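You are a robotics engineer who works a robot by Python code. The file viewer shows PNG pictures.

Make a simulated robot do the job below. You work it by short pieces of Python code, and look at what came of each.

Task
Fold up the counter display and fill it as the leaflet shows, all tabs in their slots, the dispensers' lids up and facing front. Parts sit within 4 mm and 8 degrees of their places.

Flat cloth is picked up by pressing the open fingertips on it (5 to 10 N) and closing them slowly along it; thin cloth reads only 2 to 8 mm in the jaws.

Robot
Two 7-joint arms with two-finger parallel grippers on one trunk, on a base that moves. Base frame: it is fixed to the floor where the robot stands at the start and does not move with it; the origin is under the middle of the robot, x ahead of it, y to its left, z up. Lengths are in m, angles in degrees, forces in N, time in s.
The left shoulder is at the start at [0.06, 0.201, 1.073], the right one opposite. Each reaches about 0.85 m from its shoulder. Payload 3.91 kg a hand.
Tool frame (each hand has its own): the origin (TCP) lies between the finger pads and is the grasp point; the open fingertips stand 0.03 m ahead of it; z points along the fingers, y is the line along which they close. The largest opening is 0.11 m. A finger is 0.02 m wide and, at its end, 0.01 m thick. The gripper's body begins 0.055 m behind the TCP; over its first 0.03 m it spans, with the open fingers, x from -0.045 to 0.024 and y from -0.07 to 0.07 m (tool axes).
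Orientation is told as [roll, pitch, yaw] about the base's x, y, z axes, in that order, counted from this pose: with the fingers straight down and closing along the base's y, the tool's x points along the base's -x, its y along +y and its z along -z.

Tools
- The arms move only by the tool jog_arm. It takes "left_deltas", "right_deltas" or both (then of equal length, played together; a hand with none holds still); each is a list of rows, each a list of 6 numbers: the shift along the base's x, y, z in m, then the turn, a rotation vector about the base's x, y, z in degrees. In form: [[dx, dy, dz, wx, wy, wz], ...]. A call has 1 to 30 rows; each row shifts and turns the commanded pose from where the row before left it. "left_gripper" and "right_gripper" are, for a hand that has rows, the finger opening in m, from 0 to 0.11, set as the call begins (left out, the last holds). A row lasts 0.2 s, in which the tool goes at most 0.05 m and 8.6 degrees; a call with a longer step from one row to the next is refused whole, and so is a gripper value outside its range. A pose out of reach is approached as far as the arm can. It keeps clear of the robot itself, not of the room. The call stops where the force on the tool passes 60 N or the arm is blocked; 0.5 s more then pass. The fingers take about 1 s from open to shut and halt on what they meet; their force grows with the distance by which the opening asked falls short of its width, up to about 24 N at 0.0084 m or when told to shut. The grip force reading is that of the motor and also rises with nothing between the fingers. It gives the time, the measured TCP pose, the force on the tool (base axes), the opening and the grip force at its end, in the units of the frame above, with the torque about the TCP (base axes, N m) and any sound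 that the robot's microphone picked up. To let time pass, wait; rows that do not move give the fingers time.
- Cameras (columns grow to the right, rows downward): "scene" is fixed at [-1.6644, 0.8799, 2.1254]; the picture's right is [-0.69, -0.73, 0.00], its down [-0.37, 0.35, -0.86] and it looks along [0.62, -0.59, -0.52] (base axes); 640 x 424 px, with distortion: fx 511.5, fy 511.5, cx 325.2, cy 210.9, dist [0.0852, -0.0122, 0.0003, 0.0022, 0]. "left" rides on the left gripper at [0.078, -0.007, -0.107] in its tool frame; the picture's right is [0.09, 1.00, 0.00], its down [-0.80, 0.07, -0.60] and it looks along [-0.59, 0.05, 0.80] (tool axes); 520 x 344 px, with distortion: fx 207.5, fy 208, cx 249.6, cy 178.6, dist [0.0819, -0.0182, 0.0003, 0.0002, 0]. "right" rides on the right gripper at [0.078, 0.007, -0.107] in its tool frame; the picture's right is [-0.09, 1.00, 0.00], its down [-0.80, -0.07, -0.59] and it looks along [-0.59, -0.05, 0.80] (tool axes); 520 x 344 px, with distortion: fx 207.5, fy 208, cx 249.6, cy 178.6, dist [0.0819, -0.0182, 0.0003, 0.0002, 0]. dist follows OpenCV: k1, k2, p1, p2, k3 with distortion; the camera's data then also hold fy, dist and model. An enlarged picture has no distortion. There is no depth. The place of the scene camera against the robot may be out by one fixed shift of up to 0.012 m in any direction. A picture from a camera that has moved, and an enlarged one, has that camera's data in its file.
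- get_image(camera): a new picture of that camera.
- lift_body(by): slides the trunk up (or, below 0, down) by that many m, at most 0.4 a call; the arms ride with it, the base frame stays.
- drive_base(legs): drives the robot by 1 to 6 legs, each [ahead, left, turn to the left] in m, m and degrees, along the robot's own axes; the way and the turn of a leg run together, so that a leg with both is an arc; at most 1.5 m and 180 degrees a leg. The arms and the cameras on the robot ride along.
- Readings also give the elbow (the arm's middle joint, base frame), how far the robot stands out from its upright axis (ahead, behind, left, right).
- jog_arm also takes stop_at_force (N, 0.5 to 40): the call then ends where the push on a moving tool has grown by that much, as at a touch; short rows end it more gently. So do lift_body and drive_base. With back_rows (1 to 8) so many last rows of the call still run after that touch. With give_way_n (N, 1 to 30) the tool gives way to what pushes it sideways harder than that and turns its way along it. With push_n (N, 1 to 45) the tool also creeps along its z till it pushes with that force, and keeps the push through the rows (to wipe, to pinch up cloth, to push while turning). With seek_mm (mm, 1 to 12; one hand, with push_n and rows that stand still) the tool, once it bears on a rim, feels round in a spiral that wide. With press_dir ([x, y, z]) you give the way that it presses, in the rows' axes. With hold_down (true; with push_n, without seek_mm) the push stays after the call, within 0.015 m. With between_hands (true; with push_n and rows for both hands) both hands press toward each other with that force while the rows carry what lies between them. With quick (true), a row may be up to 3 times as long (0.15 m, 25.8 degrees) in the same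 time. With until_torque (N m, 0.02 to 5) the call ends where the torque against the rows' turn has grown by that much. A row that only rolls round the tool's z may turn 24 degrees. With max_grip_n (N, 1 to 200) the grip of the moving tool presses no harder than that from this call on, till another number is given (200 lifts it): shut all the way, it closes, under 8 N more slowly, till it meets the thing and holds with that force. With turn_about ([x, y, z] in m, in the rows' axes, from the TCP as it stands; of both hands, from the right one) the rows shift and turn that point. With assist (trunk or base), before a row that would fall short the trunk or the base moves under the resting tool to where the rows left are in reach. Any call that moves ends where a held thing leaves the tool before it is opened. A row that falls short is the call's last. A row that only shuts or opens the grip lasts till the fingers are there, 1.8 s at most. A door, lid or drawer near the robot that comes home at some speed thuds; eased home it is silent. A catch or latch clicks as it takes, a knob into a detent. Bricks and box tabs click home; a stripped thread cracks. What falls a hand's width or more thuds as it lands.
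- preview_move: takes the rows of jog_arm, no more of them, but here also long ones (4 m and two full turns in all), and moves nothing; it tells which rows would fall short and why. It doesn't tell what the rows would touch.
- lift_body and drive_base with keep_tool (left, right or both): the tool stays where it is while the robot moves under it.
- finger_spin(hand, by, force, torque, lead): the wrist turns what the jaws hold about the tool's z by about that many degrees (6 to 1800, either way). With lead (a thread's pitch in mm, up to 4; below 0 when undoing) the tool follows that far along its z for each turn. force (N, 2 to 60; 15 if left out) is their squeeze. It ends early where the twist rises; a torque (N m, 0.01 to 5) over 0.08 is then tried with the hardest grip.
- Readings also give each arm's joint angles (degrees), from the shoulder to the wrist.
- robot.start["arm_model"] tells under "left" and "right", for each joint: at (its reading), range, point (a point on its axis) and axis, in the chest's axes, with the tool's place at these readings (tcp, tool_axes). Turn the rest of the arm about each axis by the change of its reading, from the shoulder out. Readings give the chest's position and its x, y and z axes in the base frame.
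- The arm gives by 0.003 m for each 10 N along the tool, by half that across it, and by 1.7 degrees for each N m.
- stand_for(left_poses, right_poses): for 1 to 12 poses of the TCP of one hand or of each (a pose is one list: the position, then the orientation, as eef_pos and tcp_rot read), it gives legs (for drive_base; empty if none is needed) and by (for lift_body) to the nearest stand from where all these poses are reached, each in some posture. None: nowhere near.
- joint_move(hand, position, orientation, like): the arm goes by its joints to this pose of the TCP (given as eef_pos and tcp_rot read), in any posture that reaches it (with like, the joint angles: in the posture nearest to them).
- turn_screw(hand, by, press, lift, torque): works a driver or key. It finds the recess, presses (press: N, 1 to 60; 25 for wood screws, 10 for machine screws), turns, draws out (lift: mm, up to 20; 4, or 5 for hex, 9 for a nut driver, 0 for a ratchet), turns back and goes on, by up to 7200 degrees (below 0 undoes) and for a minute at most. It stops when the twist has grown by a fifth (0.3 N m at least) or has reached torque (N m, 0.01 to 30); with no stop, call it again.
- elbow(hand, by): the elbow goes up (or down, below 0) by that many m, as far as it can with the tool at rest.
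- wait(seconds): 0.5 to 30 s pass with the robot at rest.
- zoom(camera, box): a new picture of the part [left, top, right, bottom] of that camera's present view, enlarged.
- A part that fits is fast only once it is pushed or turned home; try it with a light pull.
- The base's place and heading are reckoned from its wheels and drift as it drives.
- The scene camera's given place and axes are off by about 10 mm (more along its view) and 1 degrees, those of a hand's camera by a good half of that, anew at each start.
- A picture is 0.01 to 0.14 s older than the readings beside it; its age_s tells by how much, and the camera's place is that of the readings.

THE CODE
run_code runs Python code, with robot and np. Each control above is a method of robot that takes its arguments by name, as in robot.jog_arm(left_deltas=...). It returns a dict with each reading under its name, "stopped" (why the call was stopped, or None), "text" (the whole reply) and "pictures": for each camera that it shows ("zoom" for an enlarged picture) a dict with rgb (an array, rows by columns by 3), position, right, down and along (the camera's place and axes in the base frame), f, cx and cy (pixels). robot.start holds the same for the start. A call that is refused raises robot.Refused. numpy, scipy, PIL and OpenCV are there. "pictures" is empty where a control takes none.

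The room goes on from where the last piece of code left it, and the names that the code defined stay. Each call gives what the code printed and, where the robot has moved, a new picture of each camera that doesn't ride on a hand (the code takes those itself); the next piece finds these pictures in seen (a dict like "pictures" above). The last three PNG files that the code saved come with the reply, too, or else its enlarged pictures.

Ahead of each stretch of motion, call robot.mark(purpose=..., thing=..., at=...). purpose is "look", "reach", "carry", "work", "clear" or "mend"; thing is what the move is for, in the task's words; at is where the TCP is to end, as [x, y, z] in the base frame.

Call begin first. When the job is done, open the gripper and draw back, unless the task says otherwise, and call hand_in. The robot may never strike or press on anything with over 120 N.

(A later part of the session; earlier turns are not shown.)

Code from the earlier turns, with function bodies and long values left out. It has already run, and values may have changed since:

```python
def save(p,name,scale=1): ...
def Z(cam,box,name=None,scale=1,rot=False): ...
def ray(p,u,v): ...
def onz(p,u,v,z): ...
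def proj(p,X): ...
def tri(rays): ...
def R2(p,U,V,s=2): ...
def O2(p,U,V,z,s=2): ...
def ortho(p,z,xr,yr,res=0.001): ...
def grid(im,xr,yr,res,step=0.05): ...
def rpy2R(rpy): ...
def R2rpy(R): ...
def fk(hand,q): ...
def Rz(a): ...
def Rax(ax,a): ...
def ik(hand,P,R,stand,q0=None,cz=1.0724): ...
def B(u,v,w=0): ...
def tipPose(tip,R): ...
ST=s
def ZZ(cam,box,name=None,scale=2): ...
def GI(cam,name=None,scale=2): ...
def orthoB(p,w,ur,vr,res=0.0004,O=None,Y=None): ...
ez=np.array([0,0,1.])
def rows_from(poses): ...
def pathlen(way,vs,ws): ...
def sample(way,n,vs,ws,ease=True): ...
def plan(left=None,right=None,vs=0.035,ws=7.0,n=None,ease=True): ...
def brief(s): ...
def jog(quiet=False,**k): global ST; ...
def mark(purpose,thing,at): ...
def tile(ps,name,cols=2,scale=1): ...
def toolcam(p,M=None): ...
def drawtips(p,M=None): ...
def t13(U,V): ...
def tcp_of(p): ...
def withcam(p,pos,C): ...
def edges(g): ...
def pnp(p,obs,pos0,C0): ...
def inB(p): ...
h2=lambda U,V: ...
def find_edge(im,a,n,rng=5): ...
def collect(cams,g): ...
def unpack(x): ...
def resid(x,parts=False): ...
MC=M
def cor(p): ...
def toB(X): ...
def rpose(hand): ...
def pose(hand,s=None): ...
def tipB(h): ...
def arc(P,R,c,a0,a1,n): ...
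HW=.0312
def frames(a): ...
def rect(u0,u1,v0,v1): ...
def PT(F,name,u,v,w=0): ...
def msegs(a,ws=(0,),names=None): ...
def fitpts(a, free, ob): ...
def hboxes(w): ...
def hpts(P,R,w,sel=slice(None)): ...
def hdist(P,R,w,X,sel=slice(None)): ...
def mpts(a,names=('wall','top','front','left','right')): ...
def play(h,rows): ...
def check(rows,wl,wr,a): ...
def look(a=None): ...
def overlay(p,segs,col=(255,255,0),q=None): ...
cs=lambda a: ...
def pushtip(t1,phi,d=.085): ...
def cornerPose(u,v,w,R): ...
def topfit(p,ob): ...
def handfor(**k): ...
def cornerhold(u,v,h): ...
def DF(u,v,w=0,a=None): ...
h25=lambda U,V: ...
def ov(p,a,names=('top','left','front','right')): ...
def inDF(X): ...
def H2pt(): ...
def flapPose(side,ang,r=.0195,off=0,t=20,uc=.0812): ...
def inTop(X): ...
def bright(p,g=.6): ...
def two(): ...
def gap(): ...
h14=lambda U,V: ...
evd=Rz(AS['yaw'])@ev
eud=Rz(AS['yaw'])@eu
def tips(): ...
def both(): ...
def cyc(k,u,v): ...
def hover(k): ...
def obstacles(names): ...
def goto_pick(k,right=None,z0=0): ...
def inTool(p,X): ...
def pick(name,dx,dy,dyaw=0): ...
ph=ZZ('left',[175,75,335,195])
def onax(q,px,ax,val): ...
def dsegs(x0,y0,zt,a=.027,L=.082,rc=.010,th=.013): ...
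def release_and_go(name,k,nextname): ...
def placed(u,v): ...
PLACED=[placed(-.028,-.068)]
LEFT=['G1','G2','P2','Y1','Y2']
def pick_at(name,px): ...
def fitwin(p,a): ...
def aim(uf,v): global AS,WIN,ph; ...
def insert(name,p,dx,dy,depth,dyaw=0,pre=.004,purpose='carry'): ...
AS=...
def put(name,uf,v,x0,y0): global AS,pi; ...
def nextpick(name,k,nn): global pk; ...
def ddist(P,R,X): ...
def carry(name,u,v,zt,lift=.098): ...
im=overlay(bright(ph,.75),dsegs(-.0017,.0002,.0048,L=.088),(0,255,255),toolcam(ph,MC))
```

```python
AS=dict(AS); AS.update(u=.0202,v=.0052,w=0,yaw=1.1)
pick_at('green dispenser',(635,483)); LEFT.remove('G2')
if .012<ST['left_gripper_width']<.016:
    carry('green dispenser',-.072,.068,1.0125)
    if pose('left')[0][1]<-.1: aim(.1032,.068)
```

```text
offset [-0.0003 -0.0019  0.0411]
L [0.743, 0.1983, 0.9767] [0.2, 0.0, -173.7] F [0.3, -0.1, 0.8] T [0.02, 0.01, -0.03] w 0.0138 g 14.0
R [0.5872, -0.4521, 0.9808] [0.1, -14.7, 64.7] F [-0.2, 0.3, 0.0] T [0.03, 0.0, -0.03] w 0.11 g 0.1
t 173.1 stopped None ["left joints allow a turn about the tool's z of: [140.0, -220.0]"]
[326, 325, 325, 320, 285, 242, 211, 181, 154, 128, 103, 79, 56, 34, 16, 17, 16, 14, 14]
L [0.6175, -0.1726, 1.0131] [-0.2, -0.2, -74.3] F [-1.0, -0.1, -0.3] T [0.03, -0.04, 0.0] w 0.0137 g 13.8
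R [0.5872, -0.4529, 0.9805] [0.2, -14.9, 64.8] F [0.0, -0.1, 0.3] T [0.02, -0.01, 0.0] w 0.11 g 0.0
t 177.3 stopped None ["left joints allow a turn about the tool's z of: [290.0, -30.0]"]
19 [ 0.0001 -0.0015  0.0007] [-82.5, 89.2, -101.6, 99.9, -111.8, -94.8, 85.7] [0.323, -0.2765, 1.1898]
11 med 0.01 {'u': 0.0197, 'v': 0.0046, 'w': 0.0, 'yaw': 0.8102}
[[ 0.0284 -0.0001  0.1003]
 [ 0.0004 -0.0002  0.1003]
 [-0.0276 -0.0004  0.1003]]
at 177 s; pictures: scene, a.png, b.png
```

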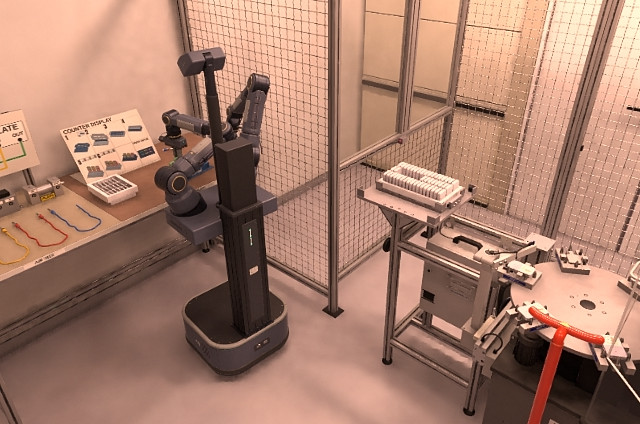

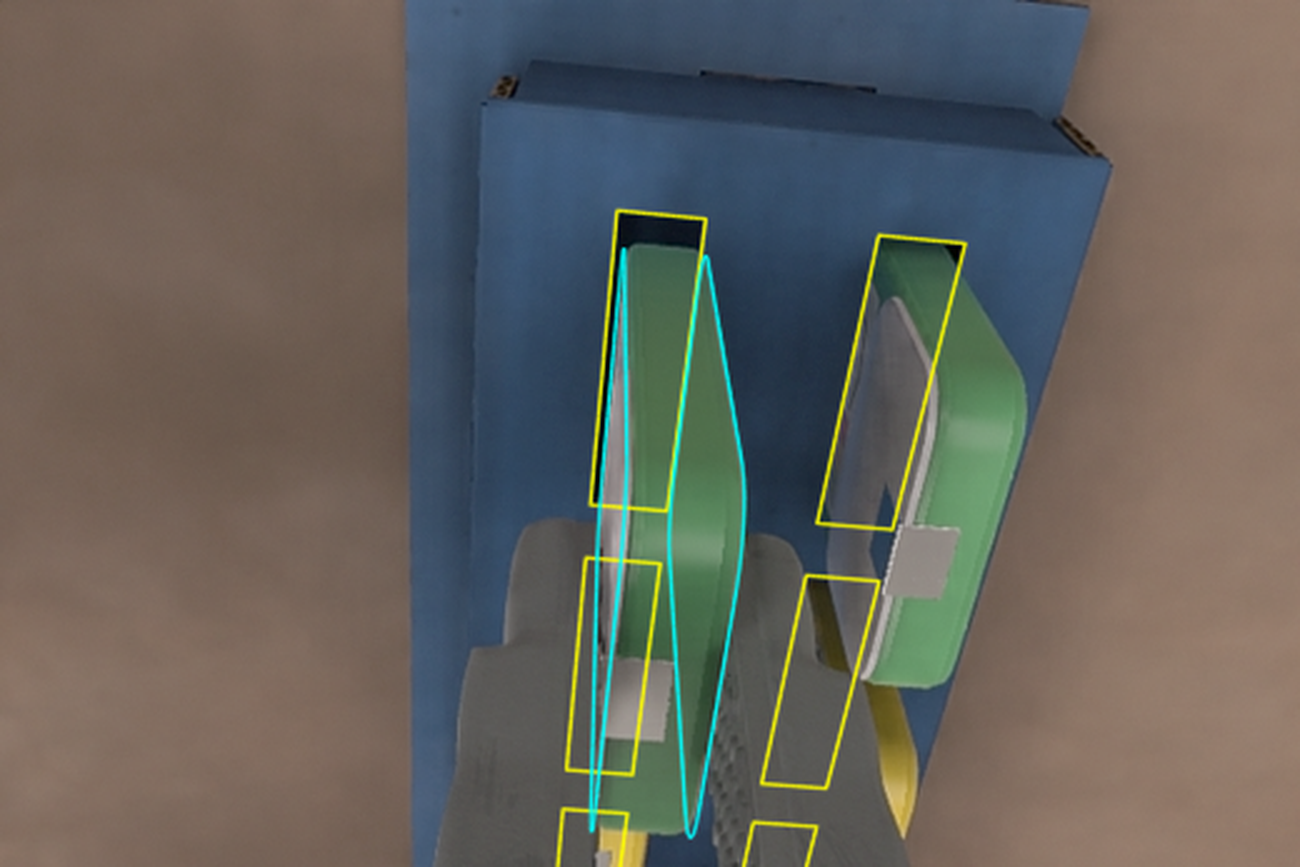

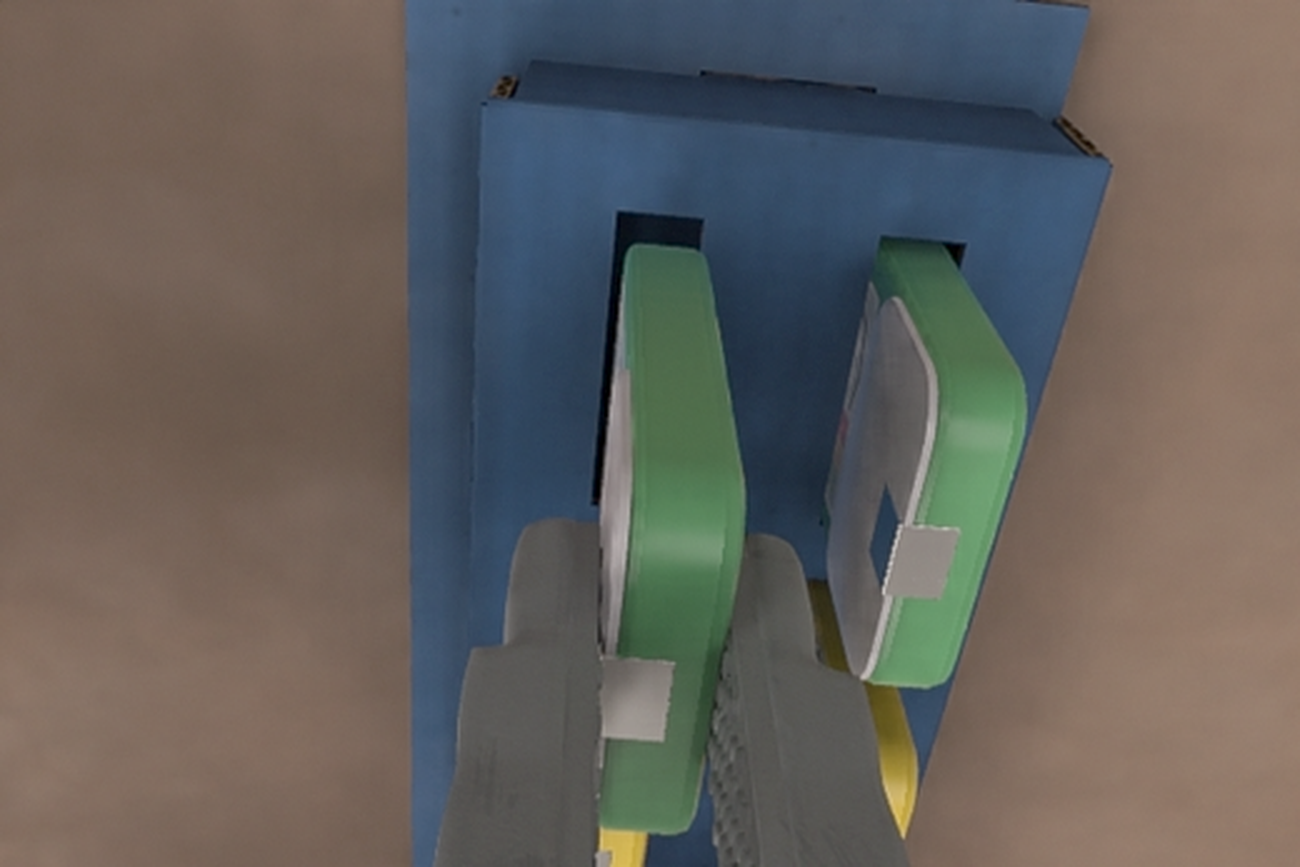

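```python
name='green dispenser'; uf,v,x0,y0=.1032,.068,.0016,.0007
P,R=pose('left'); zt=R[:,2]; lat=R@[WIN[1,0]-x0-.0002,WIN[1,1]-y0-.0001,0]; pre=WIN[1,2]-.0958
mark('carry',name,P+lat+(WIN[1,2]-.0625)*zt)
jog(left_deltas=[[*(lat*.7+pre*.5*zt),0,0,0],[*(lat*.3+pre*.5*zt),0,0,0]],quiet=True)
aim(uf,v)
if abs(WIN[1,0]-x0)<.0015 and abs(WIN[1,1]-y0)<.0015 and abs(WIN[1,2]-.096)<.002:
    insert(name,ph,(WIN[1,0]-x0)*.8,(WIN[1,1]-y0)*.8,WIN[1,2]-.0625,pre=.0015)
    pi=ZZ('left',[160,70,350,215]); tile([bright(pi,.75)],'b.png',1,2)
```

```text
14 med 0.08 {'u': 0.0191, 'v': 0.0041, 'w': 0.0, 'yaw': 0.9581}
[[ 0.0299  0.0008  0.0943]
 [ 0.0019  0.0007  0.0943]
 [-0.0261  0.0006  0.0943]]
L [0.619, -0.1739, 0.9745] [-0.2, -0.1, -74.3] F [-0.5, 0.6, -0.1] T [0.02, 0.01, 0.0] w 0.0137 g 13.7
R [0.5871, -0.4528, 0.9806] [0.2, -14.9, 64.8] F [-1.0, -0.1, -0.5] T [-0.04, 0.0, 0.01] w 0.11 g 0.1
t 181.0 stopped stopped in row 11 (left hand): the force on the tool changed by as much as was asked; the commanded pose now lies on the row's line, as far along as the tool got ["left joints allow a turn about the tool's z of: [290.0, -10.0]", "stopped in row 11 (left hand): the force on the tool changed by as much as was asked; the commanded pose now lies on the row's line, as far along as the tool got"]
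went down 0.03241873317208621
at 181 s; pictures: scene, a.png, b.png
```

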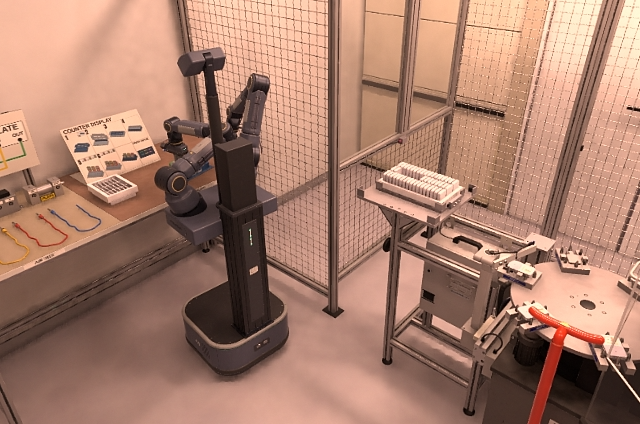

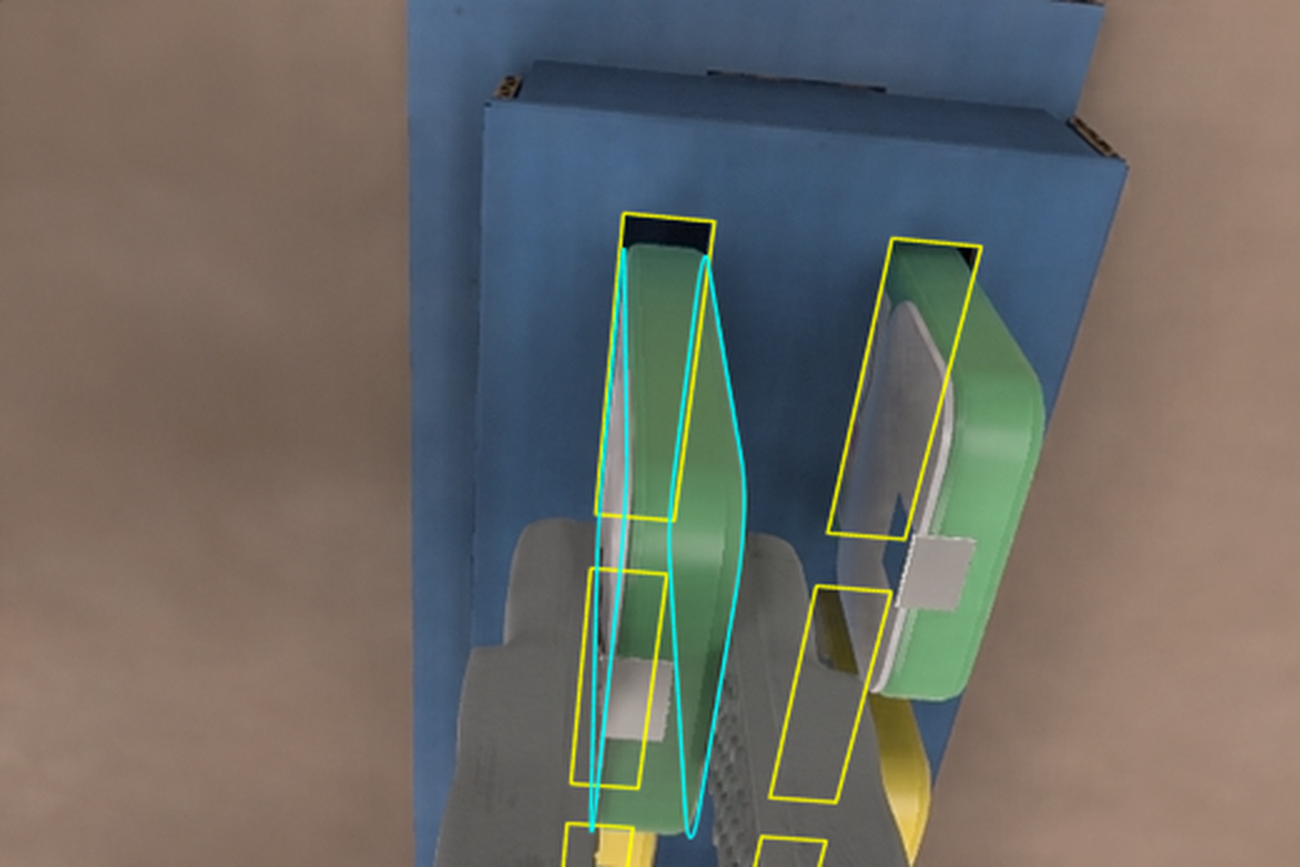

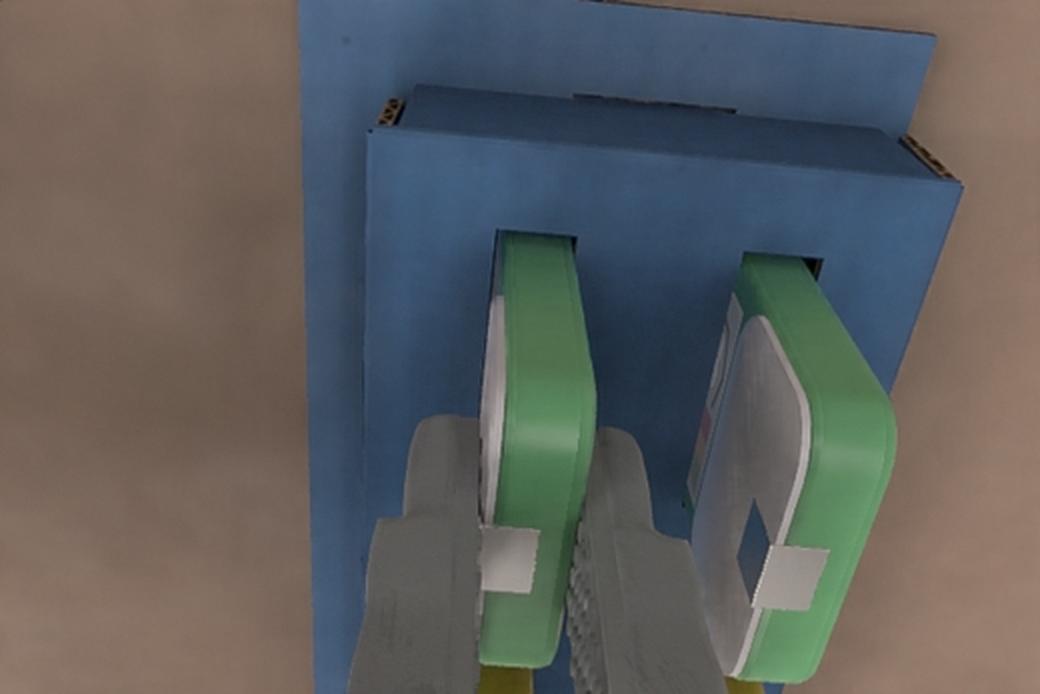

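```python
PLACED.append(placed(HW-.1032,.068))
P,R=pose('left'); T=P+.085*ez+.11*evd-.075*eud
mark('clear','green dispenser',T)
jog(left_deltas=[[0]*6],left_gripper=0.030,quiet=True)
rows=plan(left=[(P+.04*ez,R),(P+.06*ez+.02*evd-.015*eud,R),(T,R)],vs=.03,ws=7.5)
print([int(1e3*hdist(P_,R_,.03,np.vstack(PLACED))) for P_,R_ in play('left',rows)])
t=robot.preview_move(**rows)['text']; print(t)
if t.startswith('every'): jog(**rows)
pl=robot.get_image(camera='left')['pictures']['left']; pr=robot.get_image(camera='right')['pictures']['right']
from PIL import Image
Image.fromarray(pl['rgb']).resize((1040,688)).save('a.png'); Image.fromarray(pr['rgb']).resize((1040,688)).save('b.png')
Z('scene',[158,135,218,180],'c.png',1.5)
```

```text
[5, 12, 30, 41, 52, 71, 90, 101]
every row is in reach
L [0.5154, -0.0877, 1.0613] [-0.1, -0.1, -74.3] F [-0.2, -0.7, 0.3] T [-0.02, 0.02, -0.02] w 0.0298 g 0.0
R [0.5862, -0.4539, 0.9811] [0.2, -14.9, 64.8] F [-0.6, 0.9, 0.7] T [0.02, -0.04, 0.01] w 0.11 g 0.1
t 183.7 stopped None ["left joints allow a turn about the tool's z of: [0.0, -20.0]"]
at 184 s; pictures: scene, a.png, b.png, c.png
```

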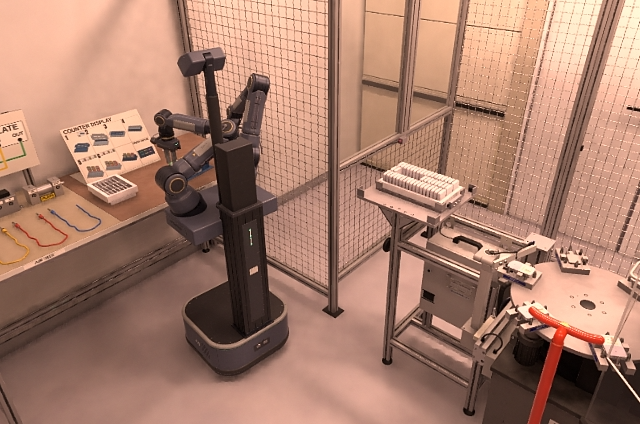

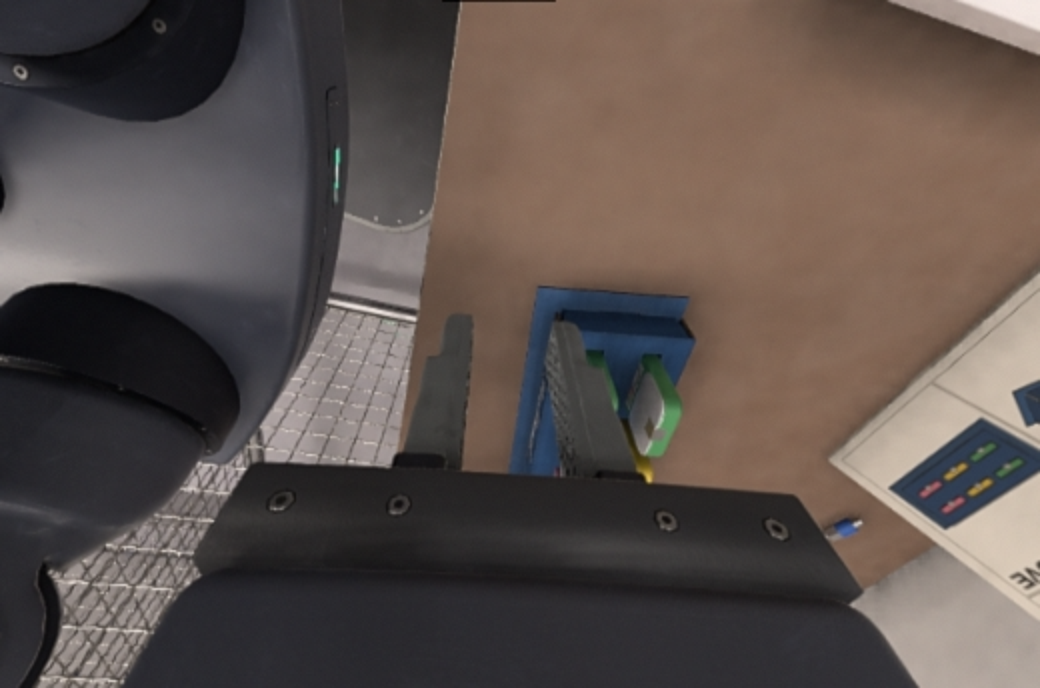

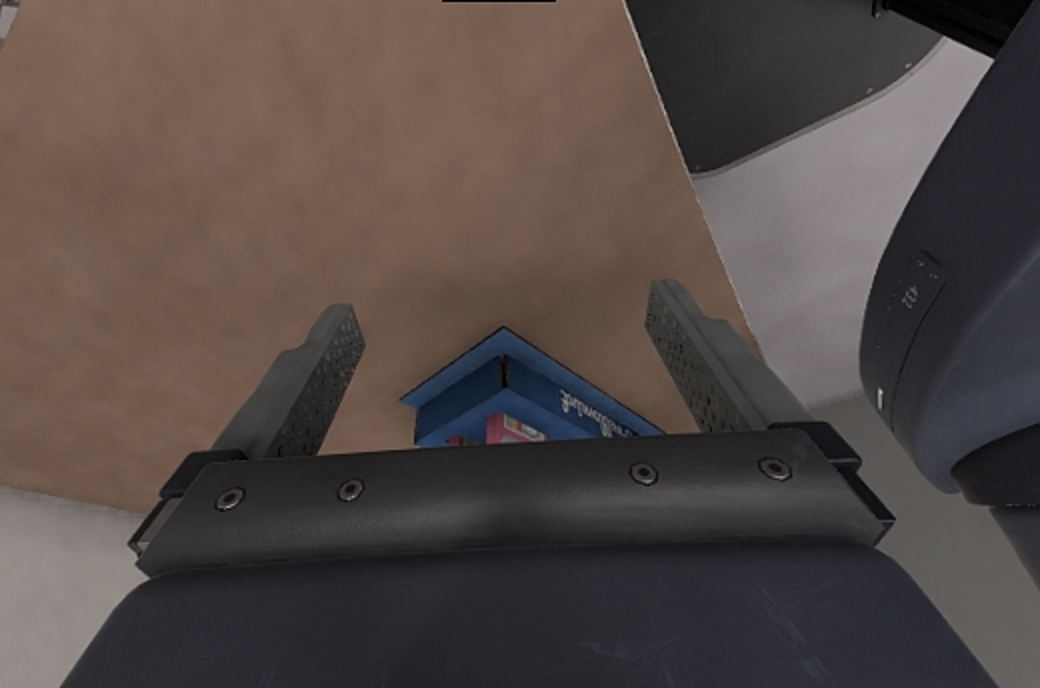

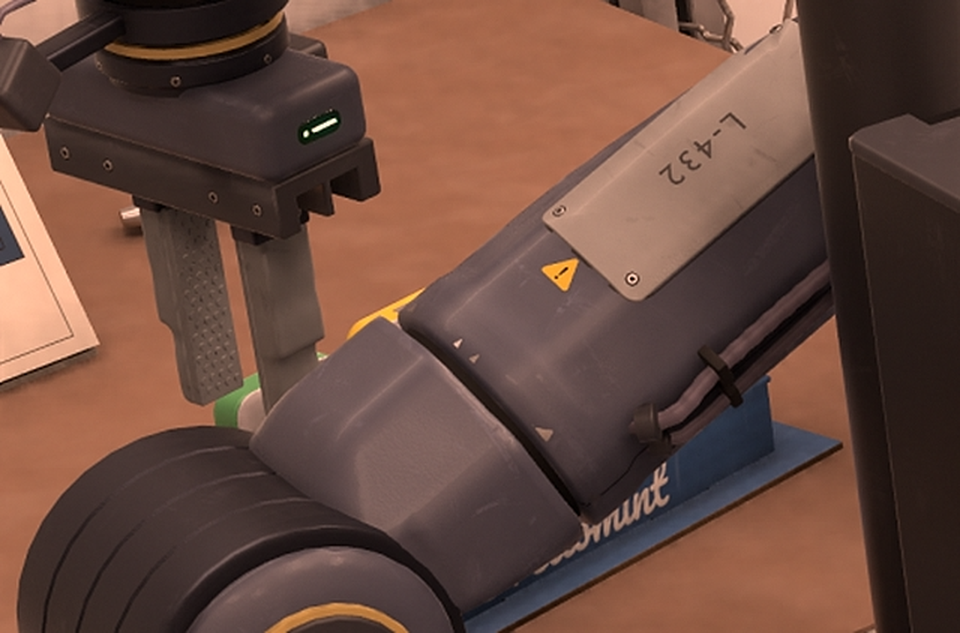

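```python
p1=ZZ('left',[235,135,365,245]); tile([bright(p1,.7)],'a.png',1,2.5)
p2=ZZ('right',[190,150,340,235]); tile([bright(p2,.7)],'b.png',1,2.5)
Z('scene',[55,105,170,185],'c.png',2)
```

```text
at 184 s; pictures: a.png, b.png, c.png
```

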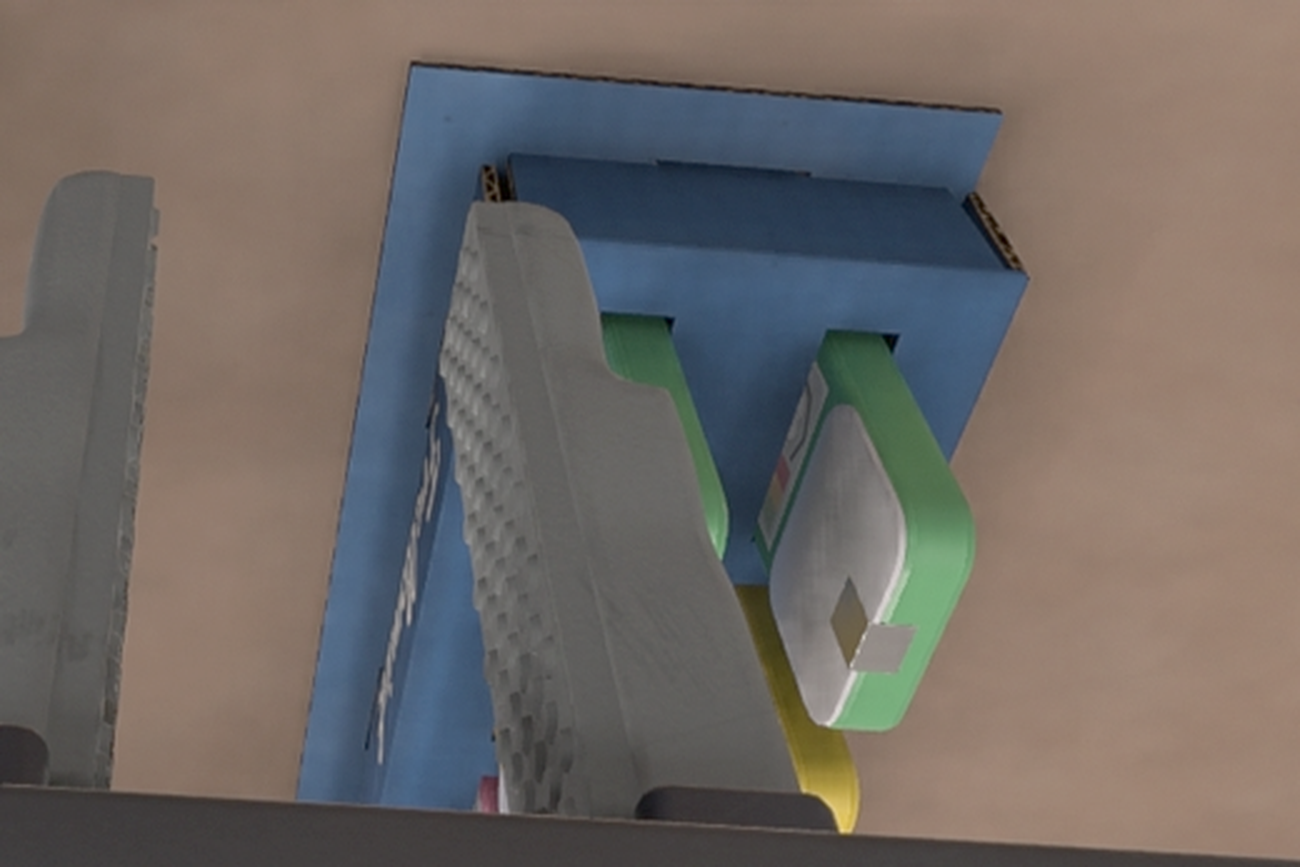

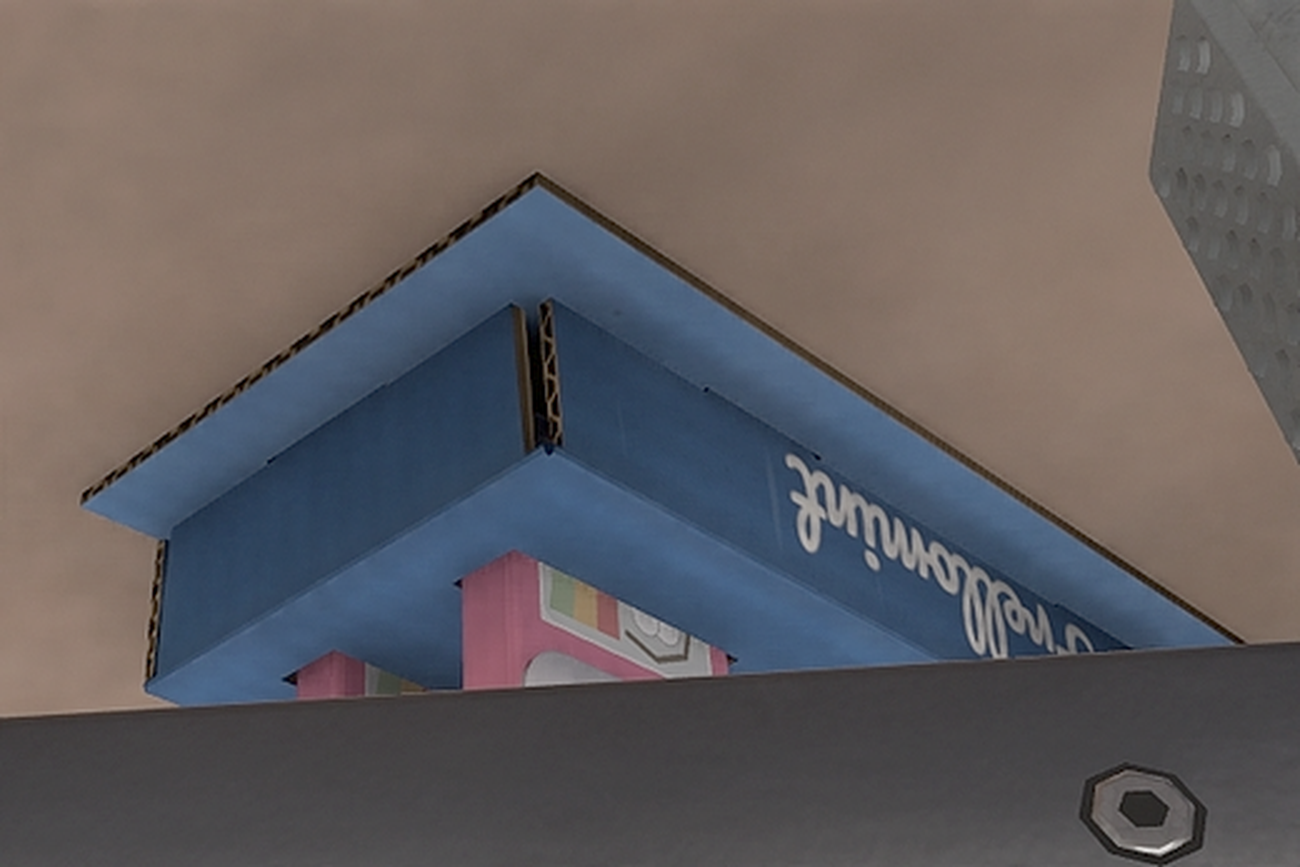

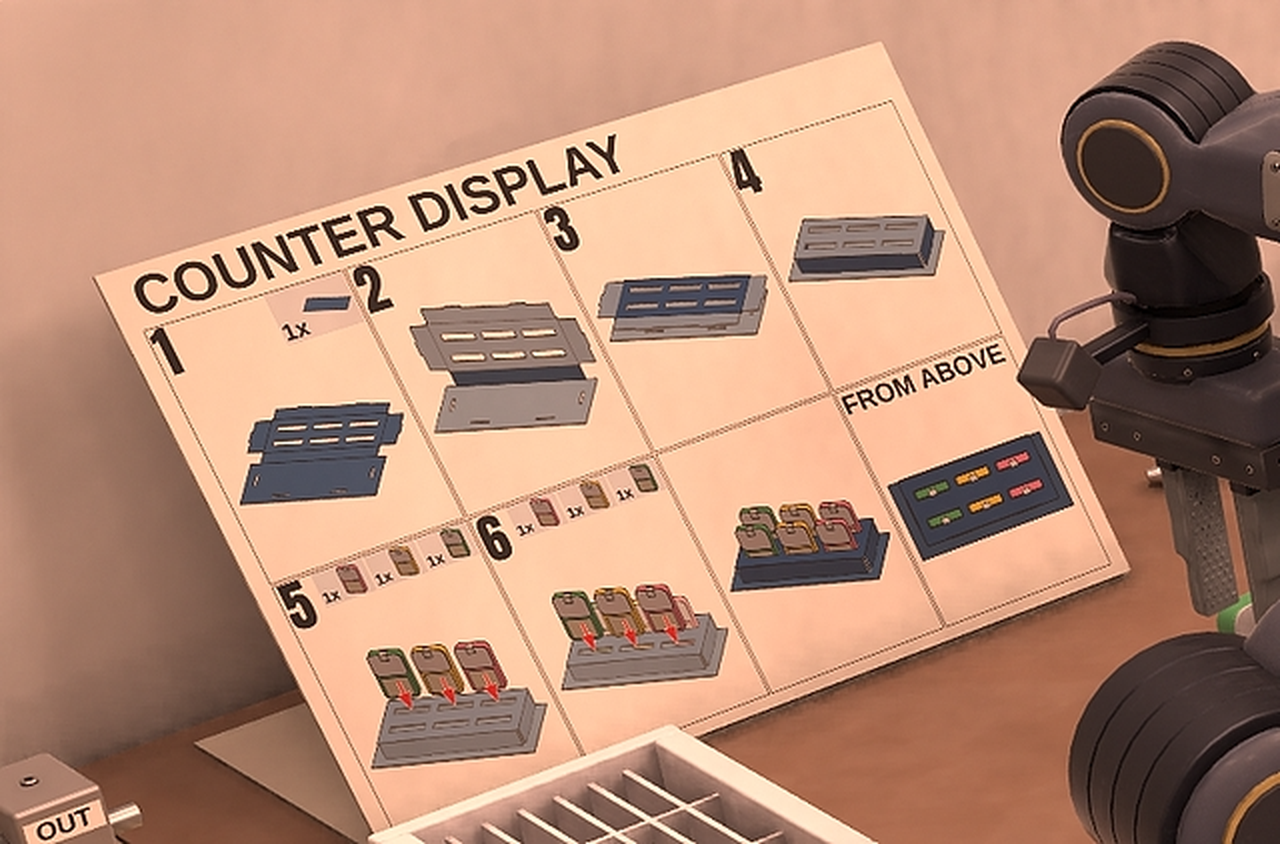

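Request:
hand_in()

```text
Handed in.
```

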